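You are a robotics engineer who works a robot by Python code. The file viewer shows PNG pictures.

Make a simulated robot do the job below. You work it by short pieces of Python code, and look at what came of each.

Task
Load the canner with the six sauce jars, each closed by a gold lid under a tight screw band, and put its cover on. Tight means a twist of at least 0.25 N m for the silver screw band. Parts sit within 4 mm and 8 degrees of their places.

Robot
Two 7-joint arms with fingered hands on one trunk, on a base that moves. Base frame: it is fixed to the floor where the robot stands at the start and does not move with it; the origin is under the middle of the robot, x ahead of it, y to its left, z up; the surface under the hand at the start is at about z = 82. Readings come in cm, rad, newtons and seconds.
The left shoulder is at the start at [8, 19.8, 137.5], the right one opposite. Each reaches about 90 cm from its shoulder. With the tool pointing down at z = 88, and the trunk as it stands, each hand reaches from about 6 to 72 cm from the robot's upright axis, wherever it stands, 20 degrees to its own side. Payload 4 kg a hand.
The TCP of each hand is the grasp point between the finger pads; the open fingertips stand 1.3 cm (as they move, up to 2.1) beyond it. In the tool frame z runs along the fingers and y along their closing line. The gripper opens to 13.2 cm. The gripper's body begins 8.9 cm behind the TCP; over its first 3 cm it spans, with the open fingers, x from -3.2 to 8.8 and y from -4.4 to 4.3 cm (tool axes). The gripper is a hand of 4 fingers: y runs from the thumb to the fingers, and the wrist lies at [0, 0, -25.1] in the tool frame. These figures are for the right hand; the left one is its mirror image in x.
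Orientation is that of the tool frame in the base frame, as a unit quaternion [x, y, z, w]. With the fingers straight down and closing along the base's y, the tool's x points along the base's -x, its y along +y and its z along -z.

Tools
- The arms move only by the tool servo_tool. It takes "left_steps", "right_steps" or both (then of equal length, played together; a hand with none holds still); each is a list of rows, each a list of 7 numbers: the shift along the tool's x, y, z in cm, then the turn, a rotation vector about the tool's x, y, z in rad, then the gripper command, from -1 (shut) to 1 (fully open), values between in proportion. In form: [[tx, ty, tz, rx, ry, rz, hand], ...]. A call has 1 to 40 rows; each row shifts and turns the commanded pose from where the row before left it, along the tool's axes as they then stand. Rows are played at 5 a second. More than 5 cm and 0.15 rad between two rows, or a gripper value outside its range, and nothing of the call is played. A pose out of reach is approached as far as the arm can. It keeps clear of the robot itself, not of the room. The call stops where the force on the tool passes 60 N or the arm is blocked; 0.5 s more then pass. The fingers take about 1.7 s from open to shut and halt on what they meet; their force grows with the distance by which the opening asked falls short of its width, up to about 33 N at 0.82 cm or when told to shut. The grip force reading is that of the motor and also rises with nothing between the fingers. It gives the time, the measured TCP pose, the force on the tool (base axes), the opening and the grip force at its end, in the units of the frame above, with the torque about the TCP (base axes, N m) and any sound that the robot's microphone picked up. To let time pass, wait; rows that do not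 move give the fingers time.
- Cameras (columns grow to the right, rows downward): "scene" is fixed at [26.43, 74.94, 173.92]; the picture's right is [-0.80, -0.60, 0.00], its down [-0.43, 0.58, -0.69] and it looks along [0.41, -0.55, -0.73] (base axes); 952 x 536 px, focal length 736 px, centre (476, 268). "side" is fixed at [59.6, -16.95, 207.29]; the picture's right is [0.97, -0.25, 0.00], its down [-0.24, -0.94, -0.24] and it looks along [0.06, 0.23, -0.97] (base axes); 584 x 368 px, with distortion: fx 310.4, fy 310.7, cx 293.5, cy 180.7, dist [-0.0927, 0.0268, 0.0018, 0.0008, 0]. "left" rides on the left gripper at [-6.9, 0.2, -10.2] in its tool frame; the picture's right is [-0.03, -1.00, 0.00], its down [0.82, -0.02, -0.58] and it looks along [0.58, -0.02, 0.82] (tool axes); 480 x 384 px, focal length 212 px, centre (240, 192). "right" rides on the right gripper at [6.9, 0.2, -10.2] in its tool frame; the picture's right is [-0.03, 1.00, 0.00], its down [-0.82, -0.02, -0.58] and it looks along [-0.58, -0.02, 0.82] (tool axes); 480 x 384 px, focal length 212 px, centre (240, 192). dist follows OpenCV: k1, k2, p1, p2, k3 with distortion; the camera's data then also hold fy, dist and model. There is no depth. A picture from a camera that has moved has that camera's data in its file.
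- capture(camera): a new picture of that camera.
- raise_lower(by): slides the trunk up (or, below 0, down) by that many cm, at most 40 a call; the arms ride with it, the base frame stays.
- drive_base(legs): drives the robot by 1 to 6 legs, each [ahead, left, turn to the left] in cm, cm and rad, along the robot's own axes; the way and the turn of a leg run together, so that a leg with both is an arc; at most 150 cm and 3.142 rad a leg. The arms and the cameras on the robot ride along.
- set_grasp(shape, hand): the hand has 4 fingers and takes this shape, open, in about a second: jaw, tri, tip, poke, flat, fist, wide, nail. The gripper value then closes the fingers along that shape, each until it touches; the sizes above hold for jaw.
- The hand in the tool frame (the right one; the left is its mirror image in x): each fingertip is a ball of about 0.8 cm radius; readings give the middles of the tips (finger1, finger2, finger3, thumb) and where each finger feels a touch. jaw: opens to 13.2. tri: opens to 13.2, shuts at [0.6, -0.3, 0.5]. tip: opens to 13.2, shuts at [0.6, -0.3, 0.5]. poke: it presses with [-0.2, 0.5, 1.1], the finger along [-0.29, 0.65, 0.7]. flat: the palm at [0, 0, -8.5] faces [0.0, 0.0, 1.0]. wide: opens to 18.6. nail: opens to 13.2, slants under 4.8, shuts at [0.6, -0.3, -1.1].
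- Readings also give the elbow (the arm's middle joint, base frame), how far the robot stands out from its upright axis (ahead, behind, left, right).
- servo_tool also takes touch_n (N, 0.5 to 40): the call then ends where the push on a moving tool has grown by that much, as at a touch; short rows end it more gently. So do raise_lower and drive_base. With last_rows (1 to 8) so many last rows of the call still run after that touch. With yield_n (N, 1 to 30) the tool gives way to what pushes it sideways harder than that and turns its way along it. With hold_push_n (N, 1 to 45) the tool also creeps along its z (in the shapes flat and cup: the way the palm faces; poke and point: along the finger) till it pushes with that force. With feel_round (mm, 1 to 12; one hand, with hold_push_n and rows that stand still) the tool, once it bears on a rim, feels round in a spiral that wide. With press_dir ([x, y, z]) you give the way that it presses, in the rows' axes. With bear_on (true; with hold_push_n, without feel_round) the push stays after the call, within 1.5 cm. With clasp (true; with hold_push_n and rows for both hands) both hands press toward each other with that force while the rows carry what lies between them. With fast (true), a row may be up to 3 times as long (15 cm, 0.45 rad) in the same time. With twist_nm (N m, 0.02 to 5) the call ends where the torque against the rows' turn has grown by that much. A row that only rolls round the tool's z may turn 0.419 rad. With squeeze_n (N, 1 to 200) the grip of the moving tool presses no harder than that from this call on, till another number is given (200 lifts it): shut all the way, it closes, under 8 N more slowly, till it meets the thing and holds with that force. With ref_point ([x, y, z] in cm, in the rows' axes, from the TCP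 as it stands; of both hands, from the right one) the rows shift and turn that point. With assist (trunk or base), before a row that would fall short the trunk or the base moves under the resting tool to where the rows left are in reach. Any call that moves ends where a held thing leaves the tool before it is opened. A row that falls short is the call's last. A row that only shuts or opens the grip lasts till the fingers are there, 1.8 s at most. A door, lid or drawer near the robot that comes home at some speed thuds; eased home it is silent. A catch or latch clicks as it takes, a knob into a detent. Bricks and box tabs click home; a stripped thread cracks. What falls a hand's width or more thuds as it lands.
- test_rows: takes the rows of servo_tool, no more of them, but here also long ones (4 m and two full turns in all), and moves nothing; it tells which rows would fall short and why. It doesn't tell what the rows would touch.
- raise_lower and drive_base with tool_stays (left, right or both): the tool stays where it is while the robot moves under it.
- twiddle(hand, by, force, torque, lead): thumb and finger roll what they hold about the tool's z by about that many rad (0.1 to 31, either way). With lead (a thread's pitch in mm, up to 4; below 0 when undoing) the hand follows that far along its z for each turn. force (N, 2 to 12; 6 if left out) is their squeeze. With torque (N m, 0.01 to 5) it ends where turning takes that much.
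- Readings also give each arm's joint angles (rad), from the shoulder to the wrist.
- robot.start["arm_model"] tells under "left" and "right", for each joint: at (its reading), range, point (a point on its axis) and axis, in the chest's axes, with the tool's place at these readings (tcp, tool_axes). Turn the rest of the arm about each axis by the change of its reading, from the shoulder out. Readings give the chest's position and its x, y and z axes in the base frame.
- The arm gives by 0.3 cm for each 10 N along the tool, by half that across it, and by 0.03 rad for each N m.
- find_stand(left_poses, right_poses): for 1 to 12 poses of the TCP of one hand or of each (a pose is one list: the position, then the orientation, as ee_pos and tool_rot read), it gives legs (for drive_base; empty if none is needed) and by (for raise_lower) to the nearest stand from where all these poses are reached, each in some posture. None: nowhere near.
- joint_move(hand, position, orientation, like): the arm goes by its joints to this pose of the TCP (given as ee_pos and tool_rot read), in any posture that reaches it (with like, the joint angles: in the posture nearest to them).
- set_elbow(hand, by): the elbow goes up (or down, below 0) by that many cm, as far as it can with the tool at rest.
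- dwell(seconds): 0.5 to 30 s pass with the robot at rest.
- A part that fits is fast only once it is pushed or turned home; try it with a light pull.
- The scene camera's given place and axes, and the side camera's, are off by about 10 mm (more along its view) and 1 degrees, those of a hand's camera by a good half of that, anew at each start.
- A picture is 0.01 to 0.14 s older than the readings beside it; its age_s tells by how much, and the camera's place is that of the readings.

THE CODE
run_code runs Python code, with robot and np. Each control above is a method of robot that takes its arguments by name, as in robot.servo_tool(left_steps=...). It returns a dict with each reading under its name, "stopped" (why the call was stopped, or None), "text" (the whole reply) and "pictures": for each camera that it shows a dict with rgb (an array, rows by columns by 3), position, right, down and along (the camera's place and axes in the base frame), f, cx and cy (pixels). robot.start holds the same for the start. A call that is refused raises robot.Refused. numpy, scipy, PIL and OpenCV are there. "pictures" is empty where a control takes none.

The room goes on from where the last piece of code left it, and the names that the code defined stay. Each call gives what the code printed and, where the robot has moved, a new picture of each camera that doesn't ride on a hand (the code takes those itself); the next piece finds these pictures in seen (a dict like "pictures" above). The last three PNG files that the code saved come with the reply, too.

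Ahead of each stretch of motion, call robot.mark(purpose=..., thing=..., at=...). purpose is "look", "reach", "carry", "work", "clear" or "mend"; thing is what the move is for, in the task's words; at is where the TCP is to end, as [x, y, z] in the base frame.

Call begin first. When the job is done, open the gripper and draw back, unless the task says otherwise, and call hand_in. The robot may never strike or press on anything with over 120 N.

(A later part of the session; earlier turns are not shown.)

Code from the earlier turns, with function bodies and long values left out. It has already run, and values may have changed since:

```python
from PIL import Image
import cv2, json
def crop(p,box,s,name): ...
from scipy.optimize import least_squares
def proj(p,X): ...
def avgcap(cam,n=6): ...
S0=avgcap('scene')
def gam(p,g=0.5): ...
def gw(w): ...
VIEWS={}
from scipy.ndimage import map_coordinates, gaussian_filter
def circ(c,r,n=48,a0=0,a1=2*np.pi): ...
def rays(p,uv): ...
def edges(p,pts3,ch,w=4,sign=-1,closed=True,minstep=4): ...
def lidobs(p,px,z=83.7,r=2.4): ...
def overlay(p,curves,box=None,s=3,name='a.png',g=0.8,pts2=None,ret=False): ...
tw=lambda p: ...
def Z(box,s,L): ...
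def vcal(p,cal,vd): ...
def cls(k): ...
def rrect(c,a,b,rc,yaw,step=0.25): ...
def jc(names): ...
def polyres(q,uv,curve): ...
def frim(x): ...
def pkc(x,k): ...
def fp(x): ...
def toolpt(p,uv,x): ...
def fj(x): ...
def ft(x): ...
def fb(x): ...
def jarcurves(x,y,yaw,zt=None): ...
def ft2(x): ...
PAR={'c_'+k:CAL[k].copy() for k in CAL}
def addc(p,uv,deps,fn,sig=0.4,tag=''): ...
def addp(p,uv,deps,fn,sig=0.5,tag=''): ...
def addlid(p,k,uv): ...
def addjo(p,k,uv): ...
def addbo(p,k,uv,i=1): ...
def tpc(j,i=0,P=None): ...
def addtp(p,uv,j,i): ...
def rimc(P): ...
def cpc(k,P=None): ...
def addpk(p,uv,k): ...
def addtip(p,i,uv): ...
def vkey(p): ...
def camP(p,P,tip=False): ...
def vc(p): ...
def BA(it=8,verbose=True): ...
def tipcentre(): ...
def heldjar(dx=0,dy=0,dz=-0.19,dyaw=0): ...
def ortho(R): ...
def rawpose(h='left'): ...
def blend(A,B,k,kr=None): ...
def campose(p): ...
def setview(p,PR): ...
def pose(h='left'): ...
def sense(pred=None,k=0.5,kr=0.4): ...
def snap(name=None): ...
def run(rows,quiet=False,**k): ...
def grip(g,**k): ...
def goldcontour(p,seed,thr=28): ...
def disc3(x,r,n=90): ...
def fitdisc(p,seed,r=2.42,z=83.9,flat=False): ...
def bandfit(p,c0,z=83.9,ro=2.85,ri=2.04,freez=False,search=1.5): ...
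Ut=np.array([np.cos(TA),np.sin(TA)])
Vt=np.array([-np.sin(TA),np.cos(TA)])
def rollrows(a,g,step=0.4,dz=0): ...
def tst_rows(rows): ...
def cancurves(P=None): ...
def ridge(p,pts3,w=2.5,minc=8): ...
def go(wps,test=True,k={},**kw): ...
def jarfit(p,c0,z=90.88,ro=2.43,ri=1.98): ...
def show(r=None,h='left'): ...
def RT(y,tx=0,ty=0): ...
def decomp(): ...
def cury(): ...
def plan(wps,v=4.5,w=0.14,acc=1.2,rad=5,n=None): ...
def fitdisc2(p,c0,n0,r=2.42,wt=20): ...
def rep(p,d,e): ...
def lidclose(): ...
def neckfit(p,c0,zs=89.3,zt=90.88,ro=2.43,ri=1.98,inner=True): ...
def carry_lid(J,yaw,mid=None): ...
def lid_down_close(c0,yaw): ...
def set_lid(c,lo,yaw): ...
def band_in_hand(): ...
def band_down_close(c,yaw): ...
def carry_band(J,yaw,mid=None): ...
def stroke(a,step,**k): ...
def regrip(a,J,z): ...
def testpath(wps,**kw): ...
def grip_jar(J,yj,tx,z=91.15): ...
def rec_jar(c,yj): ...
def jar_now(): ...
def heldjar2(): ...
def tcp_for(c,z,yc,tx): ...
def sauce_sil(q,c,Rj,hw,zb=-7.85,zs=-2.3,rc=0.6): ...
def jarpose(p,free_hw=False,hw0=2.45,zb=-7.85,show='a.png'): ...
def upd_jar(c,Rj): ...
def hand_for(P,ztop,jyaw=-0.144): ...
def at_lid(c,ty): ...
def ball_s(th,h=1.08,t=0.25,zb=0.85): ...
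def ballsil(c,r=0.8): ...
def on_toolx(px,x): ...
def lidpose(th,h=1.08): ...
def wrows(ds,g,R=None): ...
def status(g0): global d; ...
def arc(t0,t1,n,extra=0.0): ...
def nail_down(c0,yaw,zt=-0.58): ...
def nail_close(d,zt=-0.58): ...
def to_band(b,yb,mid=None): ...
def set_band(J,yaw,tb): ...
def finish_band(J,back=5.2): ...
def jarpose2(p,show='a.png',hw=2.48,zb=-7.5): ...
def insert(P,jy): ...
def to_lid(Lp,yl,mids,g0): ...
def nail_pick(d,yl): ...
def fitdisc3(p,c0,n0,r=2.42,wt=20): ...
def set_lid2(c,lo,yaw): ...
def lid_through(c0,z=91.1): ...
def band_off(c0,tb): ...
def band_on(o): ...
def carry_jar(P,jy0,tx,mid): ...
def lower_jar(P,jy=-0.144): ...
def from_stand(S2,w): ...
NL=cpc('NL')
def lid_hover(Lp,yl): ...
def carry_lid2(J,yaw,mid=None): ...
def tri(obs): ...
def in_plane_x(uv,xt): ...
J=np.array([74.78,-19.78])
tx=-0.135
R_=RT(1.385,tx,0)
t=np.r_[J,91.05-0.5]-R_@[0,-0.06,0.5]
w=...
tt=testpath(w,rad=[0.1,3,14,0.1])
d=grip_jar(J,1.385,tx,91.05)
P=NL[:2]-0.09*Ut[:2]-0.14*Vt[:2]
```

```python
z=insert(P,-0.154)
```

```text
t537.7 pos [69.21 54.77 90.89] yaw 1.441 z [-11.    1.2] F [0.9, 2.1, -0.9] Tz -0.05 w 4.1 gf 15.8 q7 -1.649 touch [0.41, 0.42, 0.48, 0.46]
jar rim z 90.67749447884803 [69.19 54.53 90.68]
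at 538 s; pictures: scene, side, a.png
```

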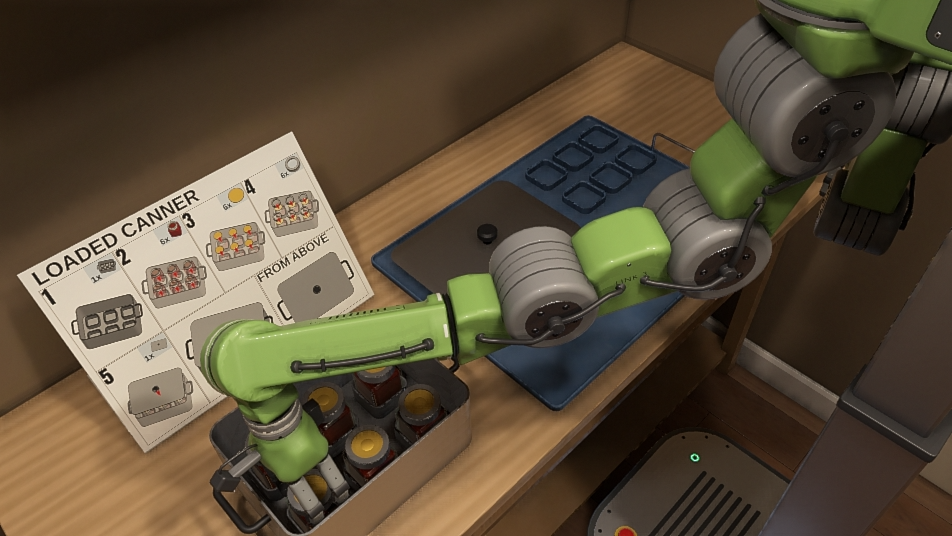

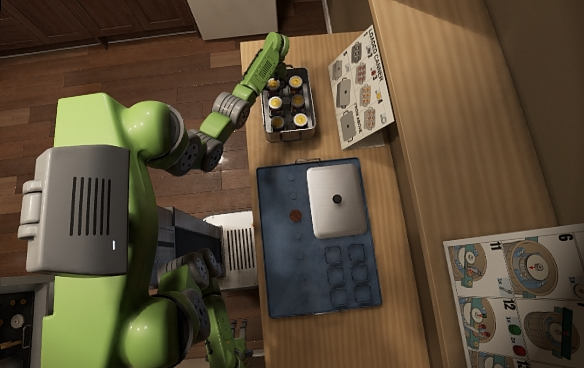

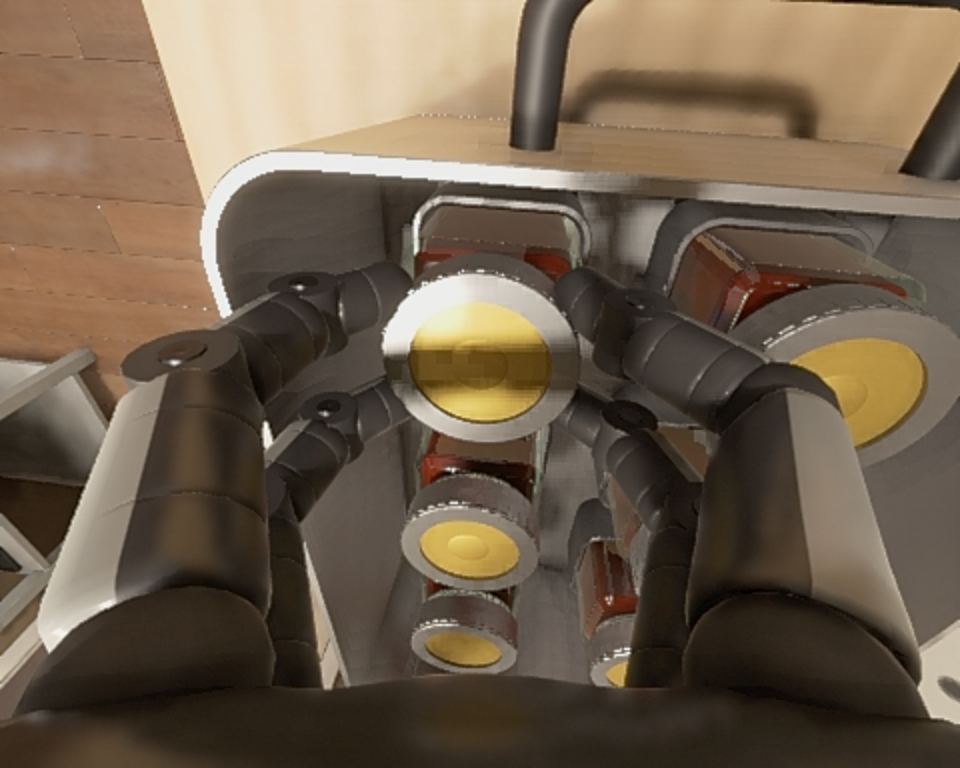

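```python
def covcurve(x,step=0.25): return rrect(np.array(x[:3]),x[4],x[5],x[6],x[3],step)
x0=np.array([82.15,0.6,83.3,-0.148,20.65,28.56,2.24])
ims=[]
for k in ['cov1','v1','cov4','cov3']:
    ims.append(overlay(VIEWS[k],[covcurve(x0),circ([82.15,0.6,86.2],1.65,30)],None,1.6,g=0.7,ret=True))
Image.fromarray(np.vstack([np.hstack(ims[:2]),np.hstack(ims[2:])])).save('a.png')
```

```text
at 538 s; pictures: a.png
```

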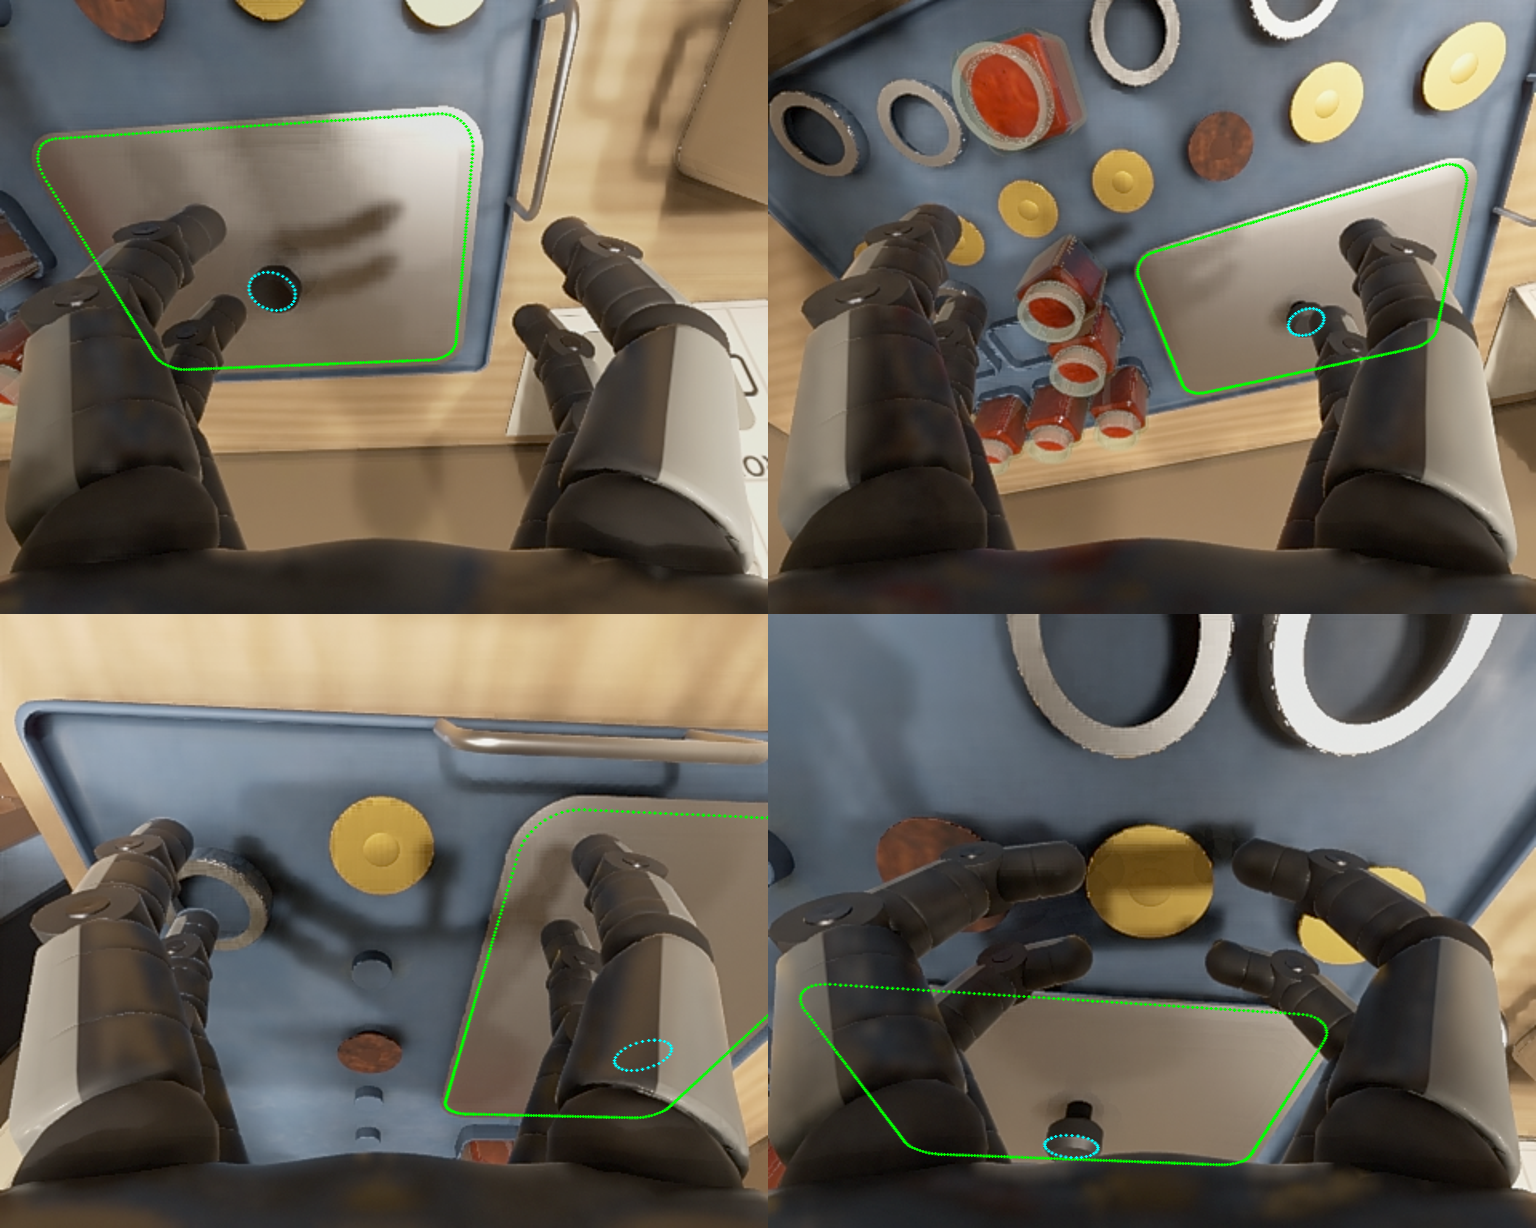

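```python
def cov_edges(p,x,w):
    a=p['rgb'].astype(float); ch=100*(a[...,0]-a[...,2])/(a[...,0]+a[...,2]+10)
    q=vc(p); P_=covcurve(x,0.3); uv=proj(q,P_)
    dep=(P_-q['position'])@q['along']
    ee=edges(p,P_,ch,w,-1,minstep=4)
    if len(ee)==0: return ee
    # keep only edges with blue outside
    from scipy.ndimage import minimum_filter
    mn=minimum_filter(gaussian_filter(ch,0.7),7); lum=minimum_filter(a.sum(2),7)
    i=np.clip(np.round(ee).astype(int),0,[479,383]); 
    return ee[(mn[i[:,1],i[:,0]]<-8)]
ks=['cov1','cov2','v1','v36','cov4','cov5','v37']
x=x0.copy(); x[4]+=0.4; x[5]+=0.4
for w in (7,4,2.5):
    E={k:cov_edges(VIEWS[k],x,w) for k in ks}
    s=least_squares(lambda y:np.concatenate([polyres(vc(VIEWS[k]),E[k],covcurve(y,0.15)) for k in ks if len(E[k])]),x,loss='cauchy',f_scale=0.5,diff_step=1e-4); x=s.x
    print(np.round(x,3),np.median(abs(s.fun)),{k:len(E[k]) for k in ks})
COV=x.copy()
ims=[overlay(VIEWS[k],[covcurve(x)],None,1.6,g=0.7,ret=True,pts2=E[k]) for k in ['cov1','v1','cov4','v36']]
Image.fromarray(np.vstack([np.hstack(ims[:2]),np.hstack(ims[2:])])).save('a.png')
crop(gam(VIEWS['cov3'],0.5),(160,290,230,350),14,'b.png')
sc=avgcap('scene',6); crop(gam(sc,0.6),(460,210,515,260),16,'c.png')
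```

```text
[82.37  0.73 83.37 -0.15 21.83 29.67  2.81] 0.42141845462755356 {'cov1': 240, 'cov2': 248, 'v1': 232, 'v36': 246, 'cov4': 155, 'cov5': 91, 'v37': 144}
[82.38  0.73 83.35 -0.15 21.85 29.7   2.82] 0.42036935167814615 {'cov1': 245, 'cov2': 253, 'v1': 239, 'v36': 250, 'cov4': 166, 'cov5': 103, 'v37': 152}
[82.38  0.73 83.35 -0.15 21.85 29.7   2.83] 0.4174471794525635 {'cov1': 245, 'cov2': 253, 'v1': 239, 'v36': 250, 'cov4': 167, 'cov5': 101, 'v37': 151}
at 538 s; pictures: a.png, b.png, c.png
```

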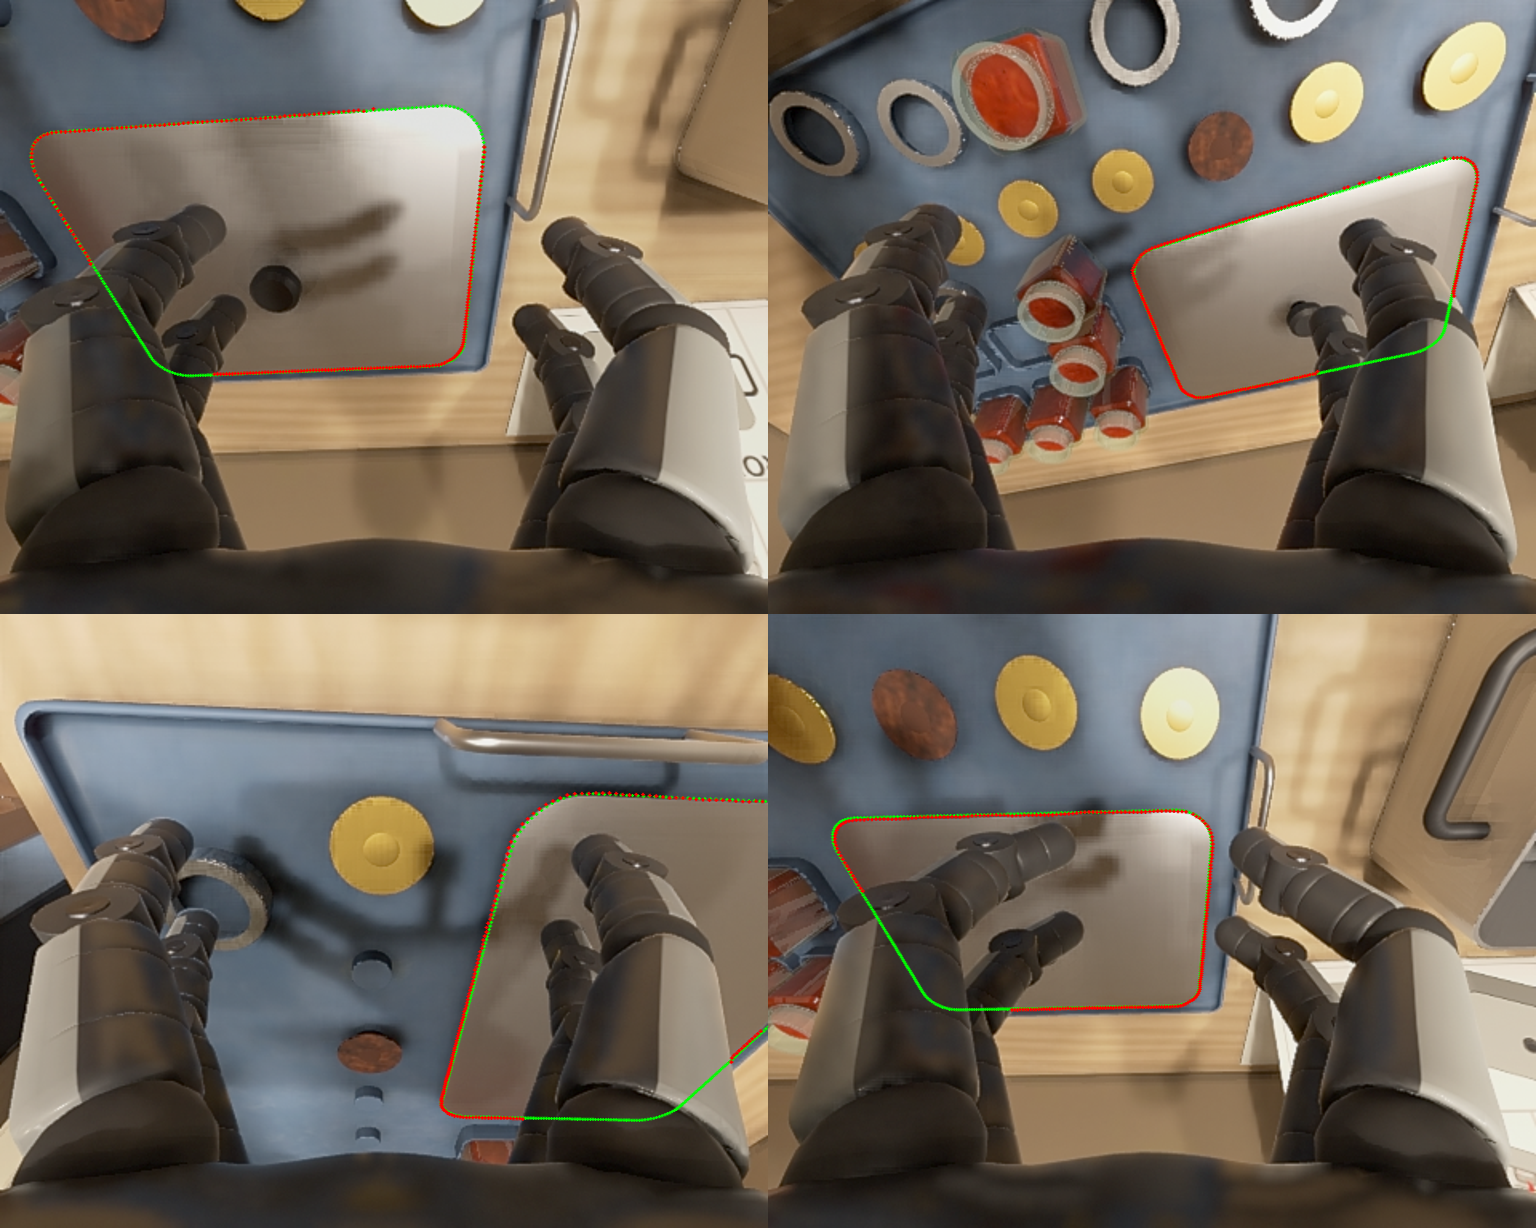

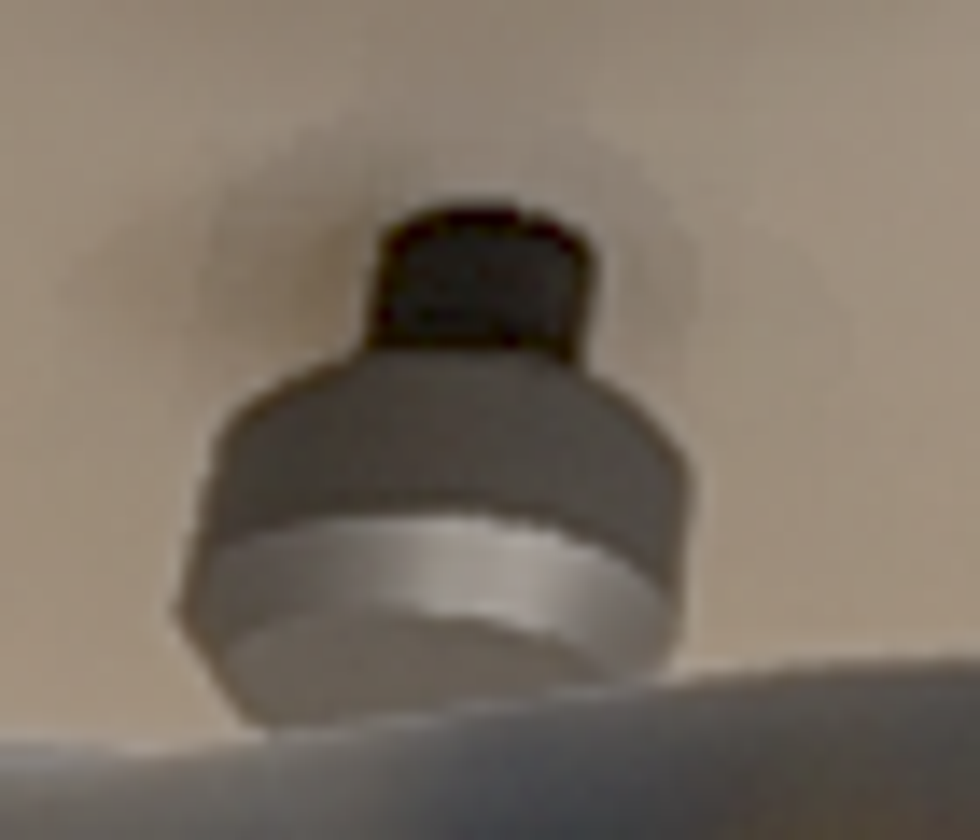

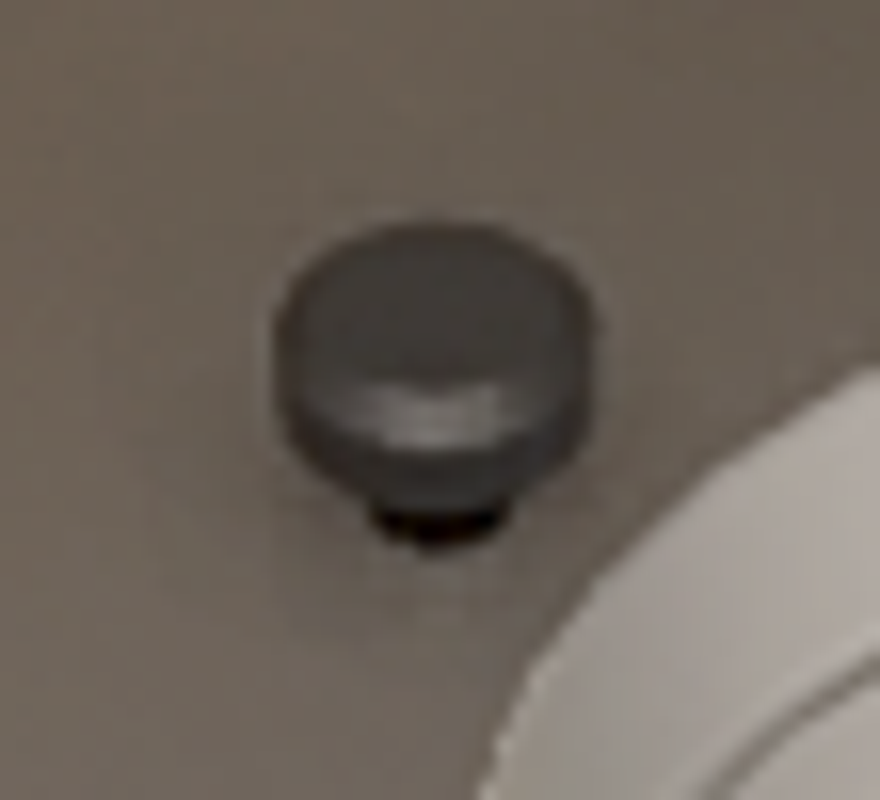

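```python
q=vc(VIEWS['cov3']); K=COV[:2].copy()
dep=(np.r_[K,85.5]-q['position'])@q['along']; print(dep, 15.4*dep/212, 35*dep/212, 28*dep/212)
def z_at(uv,r):
    dd=rays(q,np.array([uv],float))[0]; o=q['position']; h=K-o[:2]; dist=np.linalg.norm(h)-r
    return o[2]+dd[2]*dist/np.linalg.norm(dd[:2])
rs,rh,rt=15.4*dep/424,35*dep/424,27*dep/424
for uv,r_ in [((193.8,304.1),rs),((193.1,314.5),rh),((191.6,326.3),rh),((189.5,333.1),rt)]: print(z_at(uv,r_))
sc=avgcap('scene',6); crop(gam(sc,0.8),(110,230,380,460),4,'c.png')
crop(gam(S0['scene'] if isinstance(S0,dict) and 'scene' in S0 else sc,0.8),(110,230,380,460),4,'b.png')
```

```text
21.84749115826872 1.5870347350817844 3.6068971251858732 2.8855177001486987
83.6864103119312
85.18533487366668
86.24946735164896
86.68118687051526
at 538 s; pictures: c.png, b.png
```

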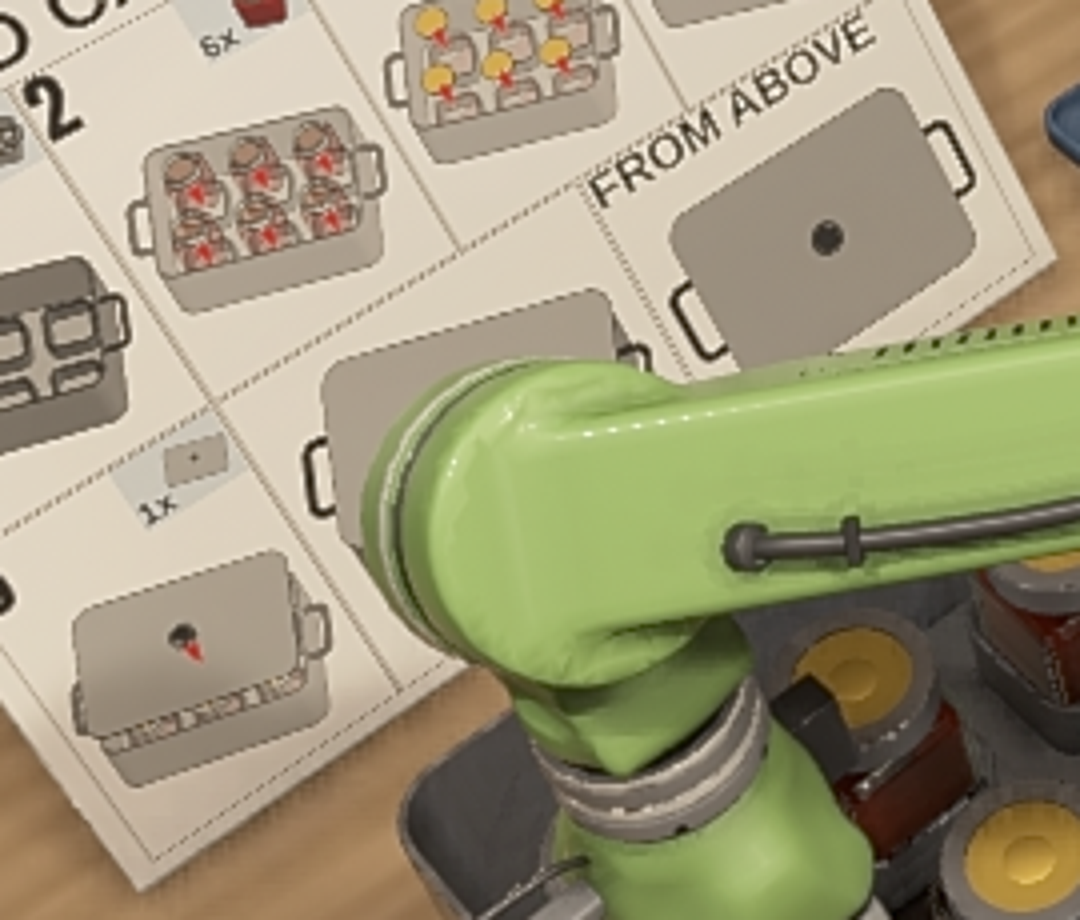

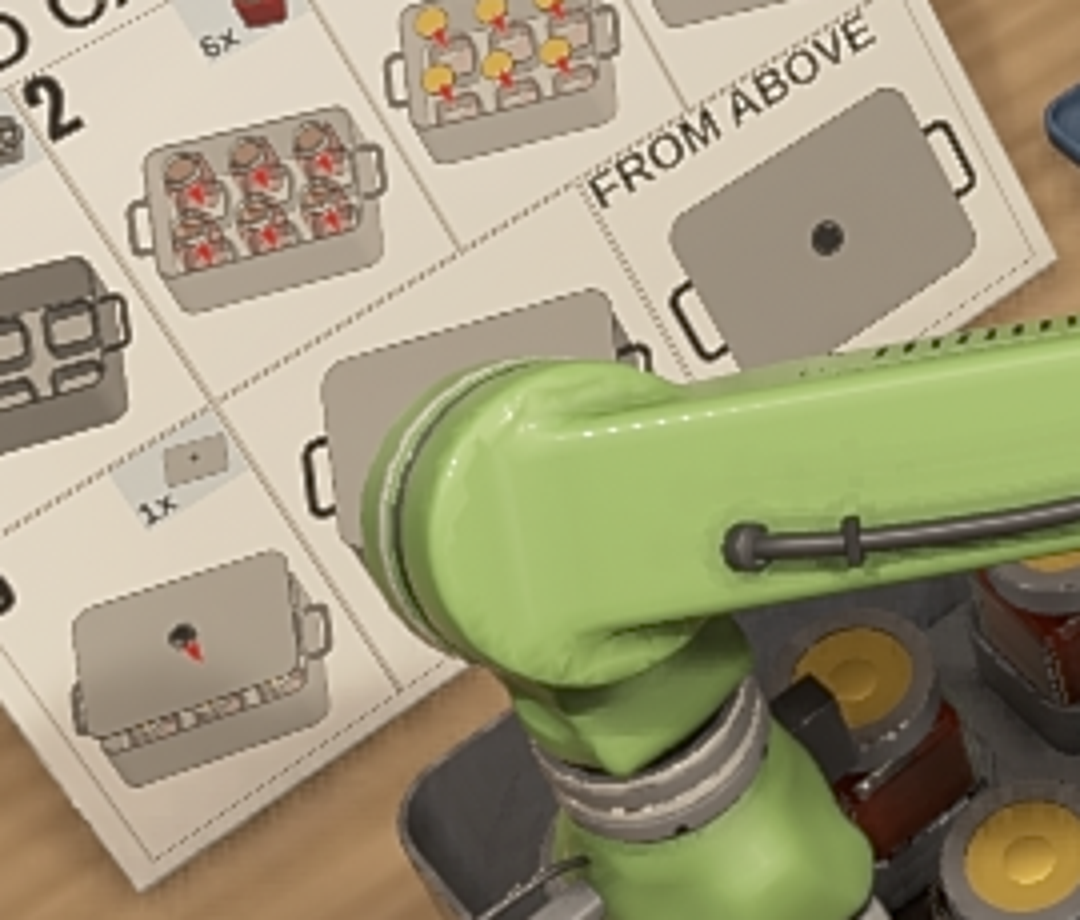

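```python
snap('can6')
print(PAR['rim'])
def rimcurve(x,inn=0,step=0.25): return rrect(np.array(x[:3]),x[4]-2*inn,x[5]-2*inn,max(x[6]-inn,0.3),x[3],step)
xr=np.array(PAR['rim'],float)
ims=[overlay(VIEWS[k],[rimcurve(xr),rimcurve(xr,0.4)],(60,20,480,384),2.2,g=0.7,ret=True) for k in ['can5','can6']]
Image.fromarray(np.hstack(ims)).save('a.png')
overlay(VIEWS['can5'],[rimcurve(xr),rimcurve(xr,0.4)],(180,40,300,150),8,'b.png',0.9)
overlay(VIEWS['can5'],[rimcurve(xr),rimcurve(xr,0.4)],(180,200,380,300),6,'c.png',0.5)
```

```text
[72.8  45.02 93.4  -0.14 20.65 28.56  2.24]
at 538 s; pictures: a.png, b.png, c.png
```

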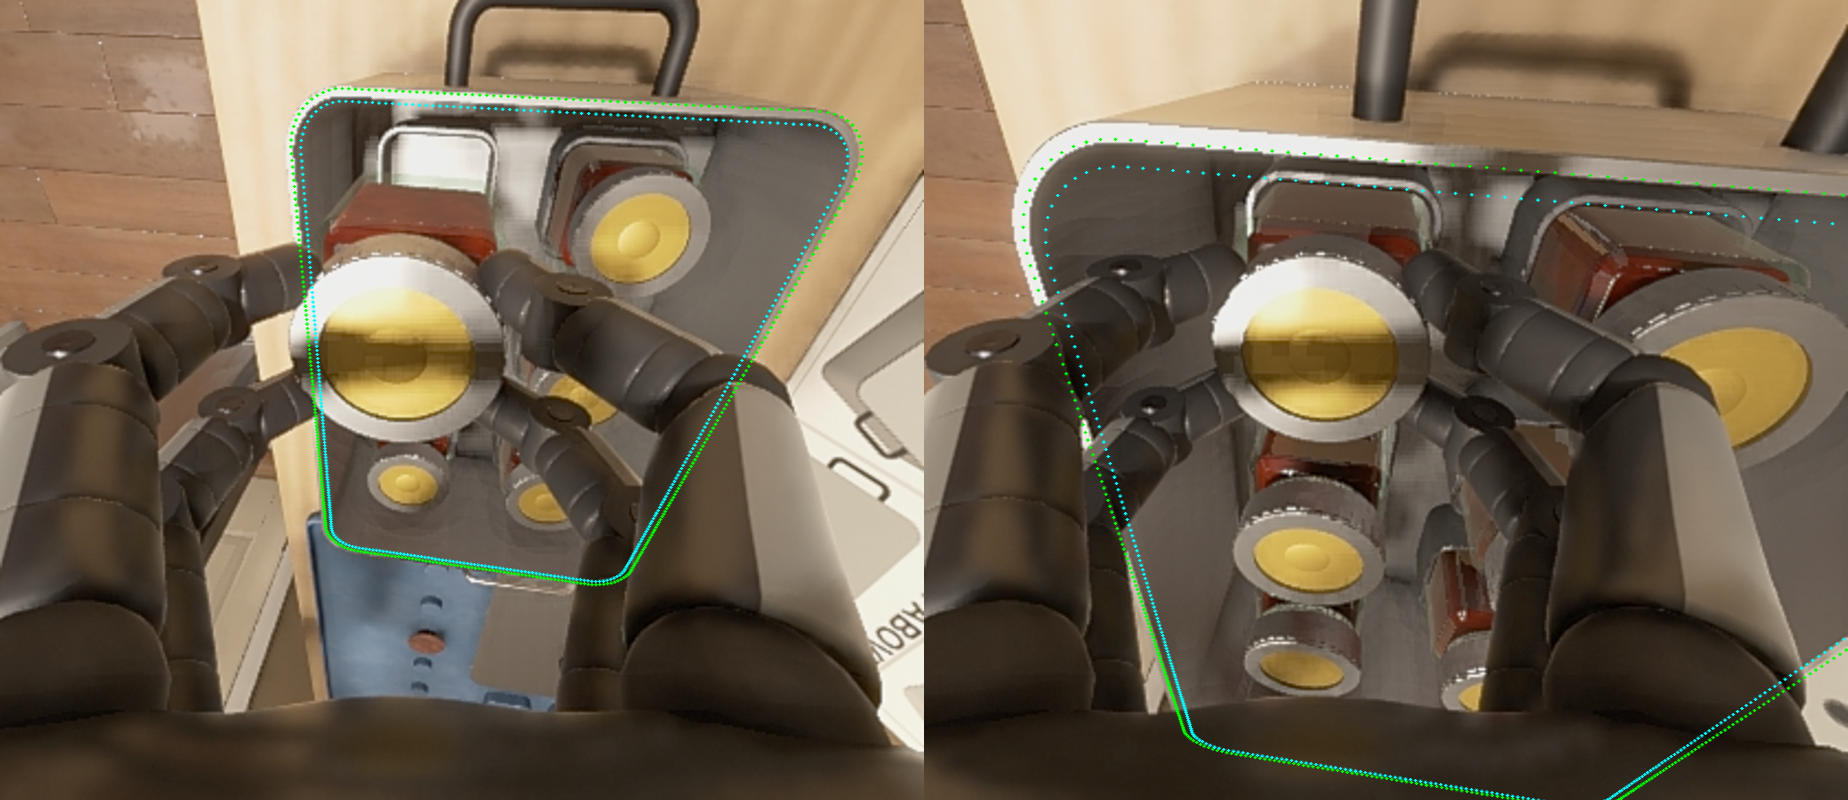

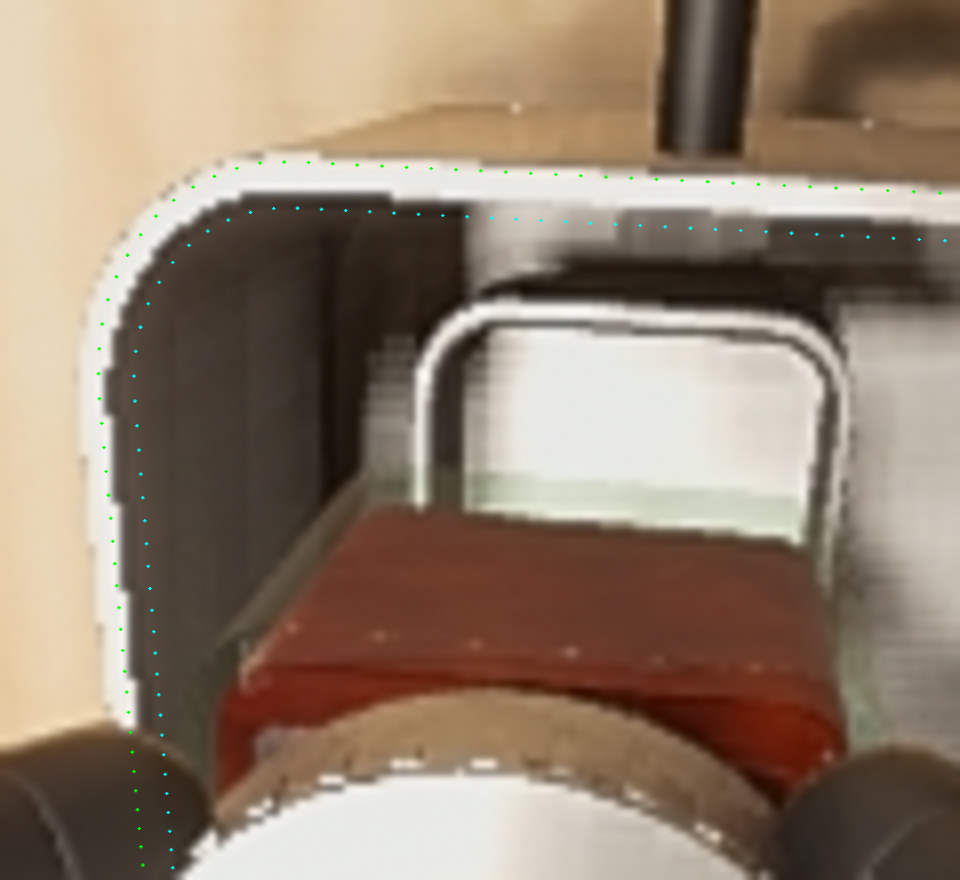

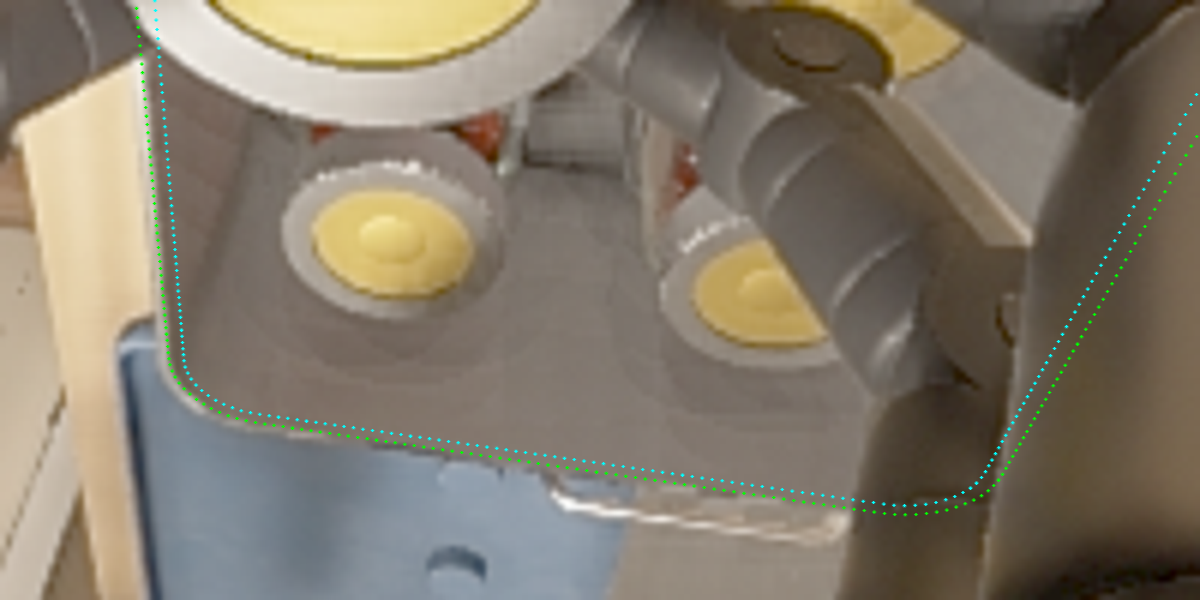

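```python
def vis_mask(k):
    m=np.ones((384,480),np.uint8)
    cv2.fillPoly(m,[np.array([[0,160],[120,125],[205,122],[215,135],[275,130],[300,125],[350,140],[420,175],[480,330],[480,384],[310,384],[320,260],[290,215],[200,215],[140,260],[140,384],[0,384]],np.int32)],0)
    m[335:]=0
    return m
def rim_obs(k,x,w):
    p=VIEWS[k]; a=p['rgb'].astype(float); lum=a.mean(2); m=vis_mask(k)
    ei=edges(p,rimcurve(x,0.15,0.3),lum,w,1,minstep=9)
    ch=100*(a[...,0]-a[...,2])/(a[...,0]+a[...,2]+10)
    eo=edges(p,rimcurve(x,-0.15,0.3),ch,w,0,minstep=2.5)
    f=lambda e:e[m[np.round(e[:,1]).astype(int),np.round(e[:,0]).astype(int)]>0]
    return f(ei),f(eo)
res={}
for k in ['can5','can6']:
    x=xr.copy(); q=vc(VIEWS[k])
    for w in (3,2):
        ei,eo=rim_obs(k,x,w)
        def F(y):
            xx=np.r_[y[:4],xr[4:]]
            return np.r_[polyres(q,ei,rimcurve(xx,y[4],0.15)),polyres(q,eo,rimcurve(xx,-y[4],0.15)),(y[2]-93.4)*20]
        s=least_squares(F,np.r_[x[:4],0.15],loss='cauchy',f_scale=0.4,diff_step=1e-4); x=np.r_[s.x[:4],xr[4:]]
    print(k,['%.3f'%v for v in s.x],np.median(abs(s.fun)),len(ei),len(eo)); res[k]=x
    overlay(VIEWS[k],[rimcurve(x,0.15),rimcurve(x,-0.15)],(60,20,480,384),2.8,name='a.png' if k=='can5' else 'b.png',g=0.7,pts2=np.vstack([ei,eo]))
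```

```text
can5 ['72.663', '44.927', '93.364', '-0.144', '0.150'] 0.22777504681582508 177 193
can6 ['73.133', '45.150', '93.869', '-0.145', '0.133'] 0.14559918751358691 74 68
at 538 s; pictures: a.png, b.png
```

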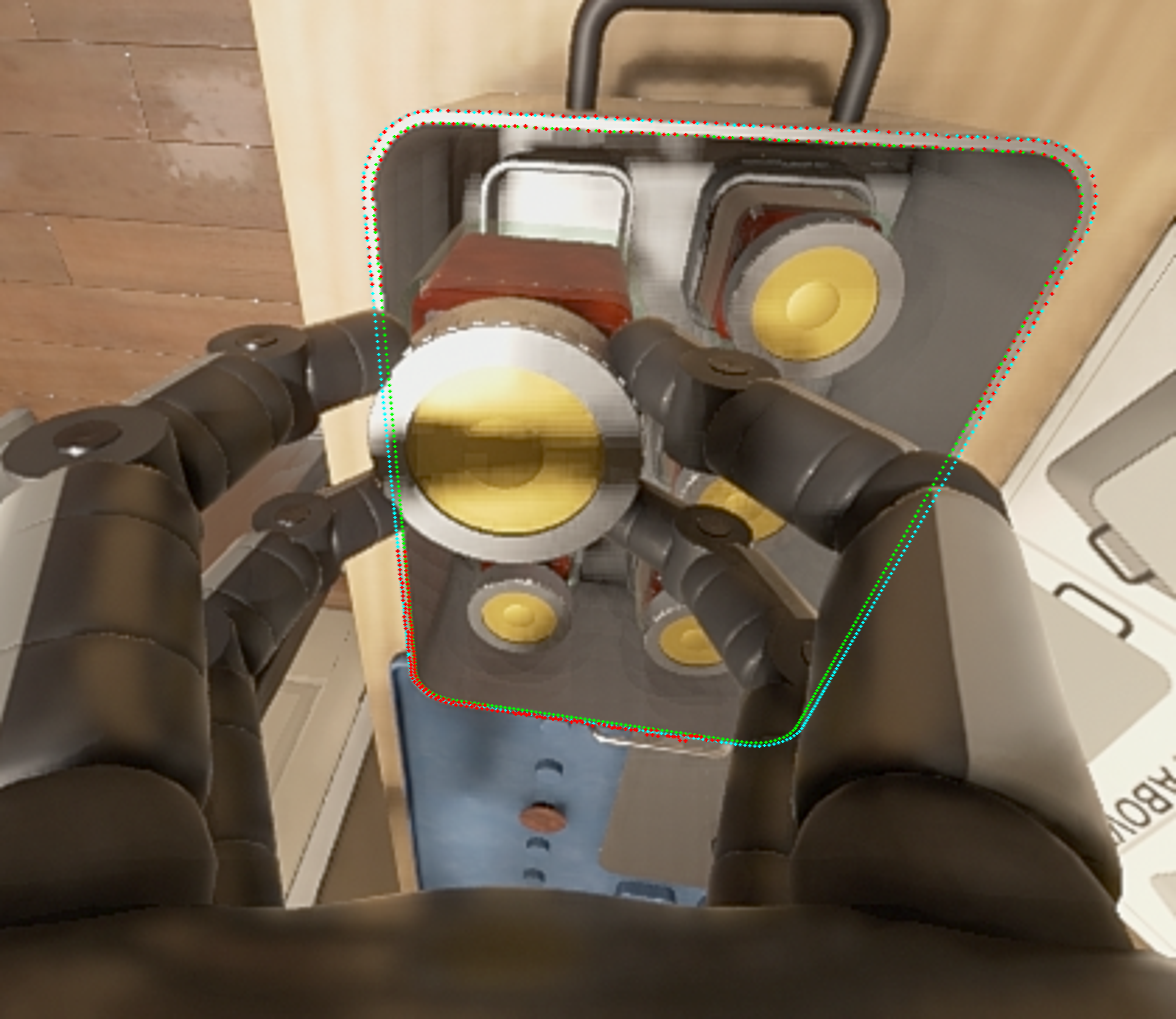

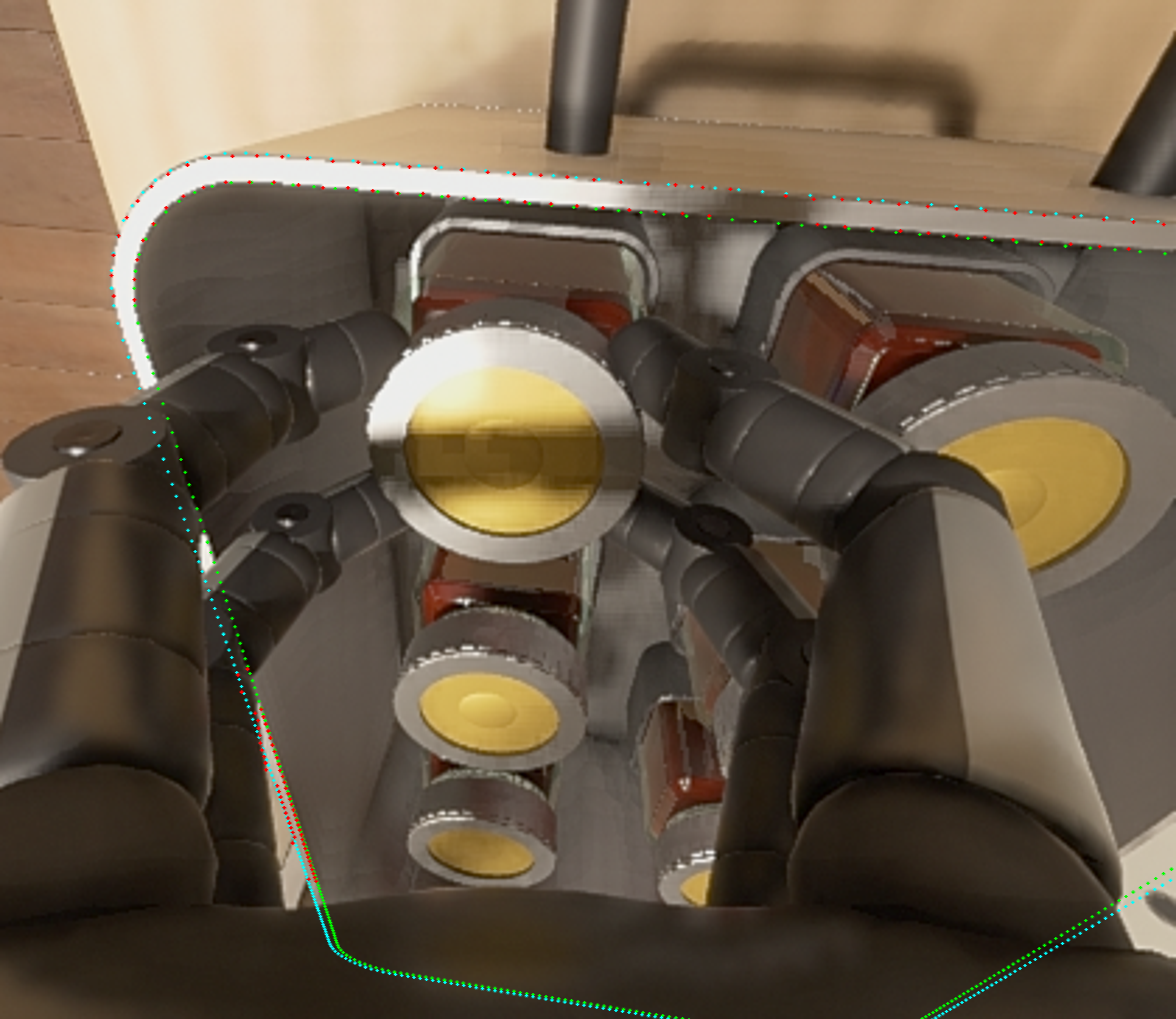

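```python
CAN=np.array([72.70,44.94]); K=COV[:2].copy(); yk=1.425
p=pose()[0]; y,tx,ty=decomp()
w=[[p[0]+0.1,p[1],97.7,y,gw(5),tx,ty],[79,24,97.7,yk,gw(6),0,0],[K[0],K[1],92.0,yk,gw(6)],[K[0],K[1],89.0,yk,gw(6)]]
tt=testpath(w+[[K[0],K[1],86,yk,0],[K[0],K[1],101,yk,0],[79,25,101,yk,0],[CAN[0],CAN[1],101,yk,0],[CAN[0],CAN[1],96,yk,0]],rad=[2.5,12,2,0.1,0.1,4,12,2]); print(tt)
assert 'every' in tt
robot.mark(purpose='clear',thing='closed sauce jar, now in the canner',at=[float(p[0]),float(p[1]),97.5])
r=grip(gw(5.0))
robot.mark(purpose='reach',thing="knob of the canner's cover",at=[float(K[0]),float(K[1]),86.05])
p=pose()[0]; y,tx,ty=decomp(); w[0]=[p[0]+0.1,p[1],97.7,y,gw(5),tx,ty]
r=go(w,v=4.4,acc=0.9,rad=[2.5,12,2.0])
snap('cov6')
def knobc(K,dz=0): return [circ([*K,86.22+dz],1.8,40),circ([*K,86.66+dz],1.4,30),circ([*K,85.17+dz],1.8,40)]
overlay(snap(),[covcurve(COV)]+knobc(K),None,2.4,'a.png',0.6)
overlay(snap(),knobc(K),(200,110,280,190),10,'b.png',0.45)
```

```text
every row is in reach
t538.9 pos [69.19 54.72 90.85] yaw 1.440 z [-11.1   1.2] F [2.1, 0.4, 0.3] Tz -0.05 w 4.82 gf 0.0 q7 -1.648 touch [-2.05, -2.1, None, None]
t544.2 pos [82.44  0.75 89.02] yaw 1.426 z [0.1 0.1] F [0.0, -0.6, -0.2] Tz -0.03 w 5.91 gf 0.0 q7 -0.536 touch None
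at 544 s; pictures: scene, side, a.png, b.png
```

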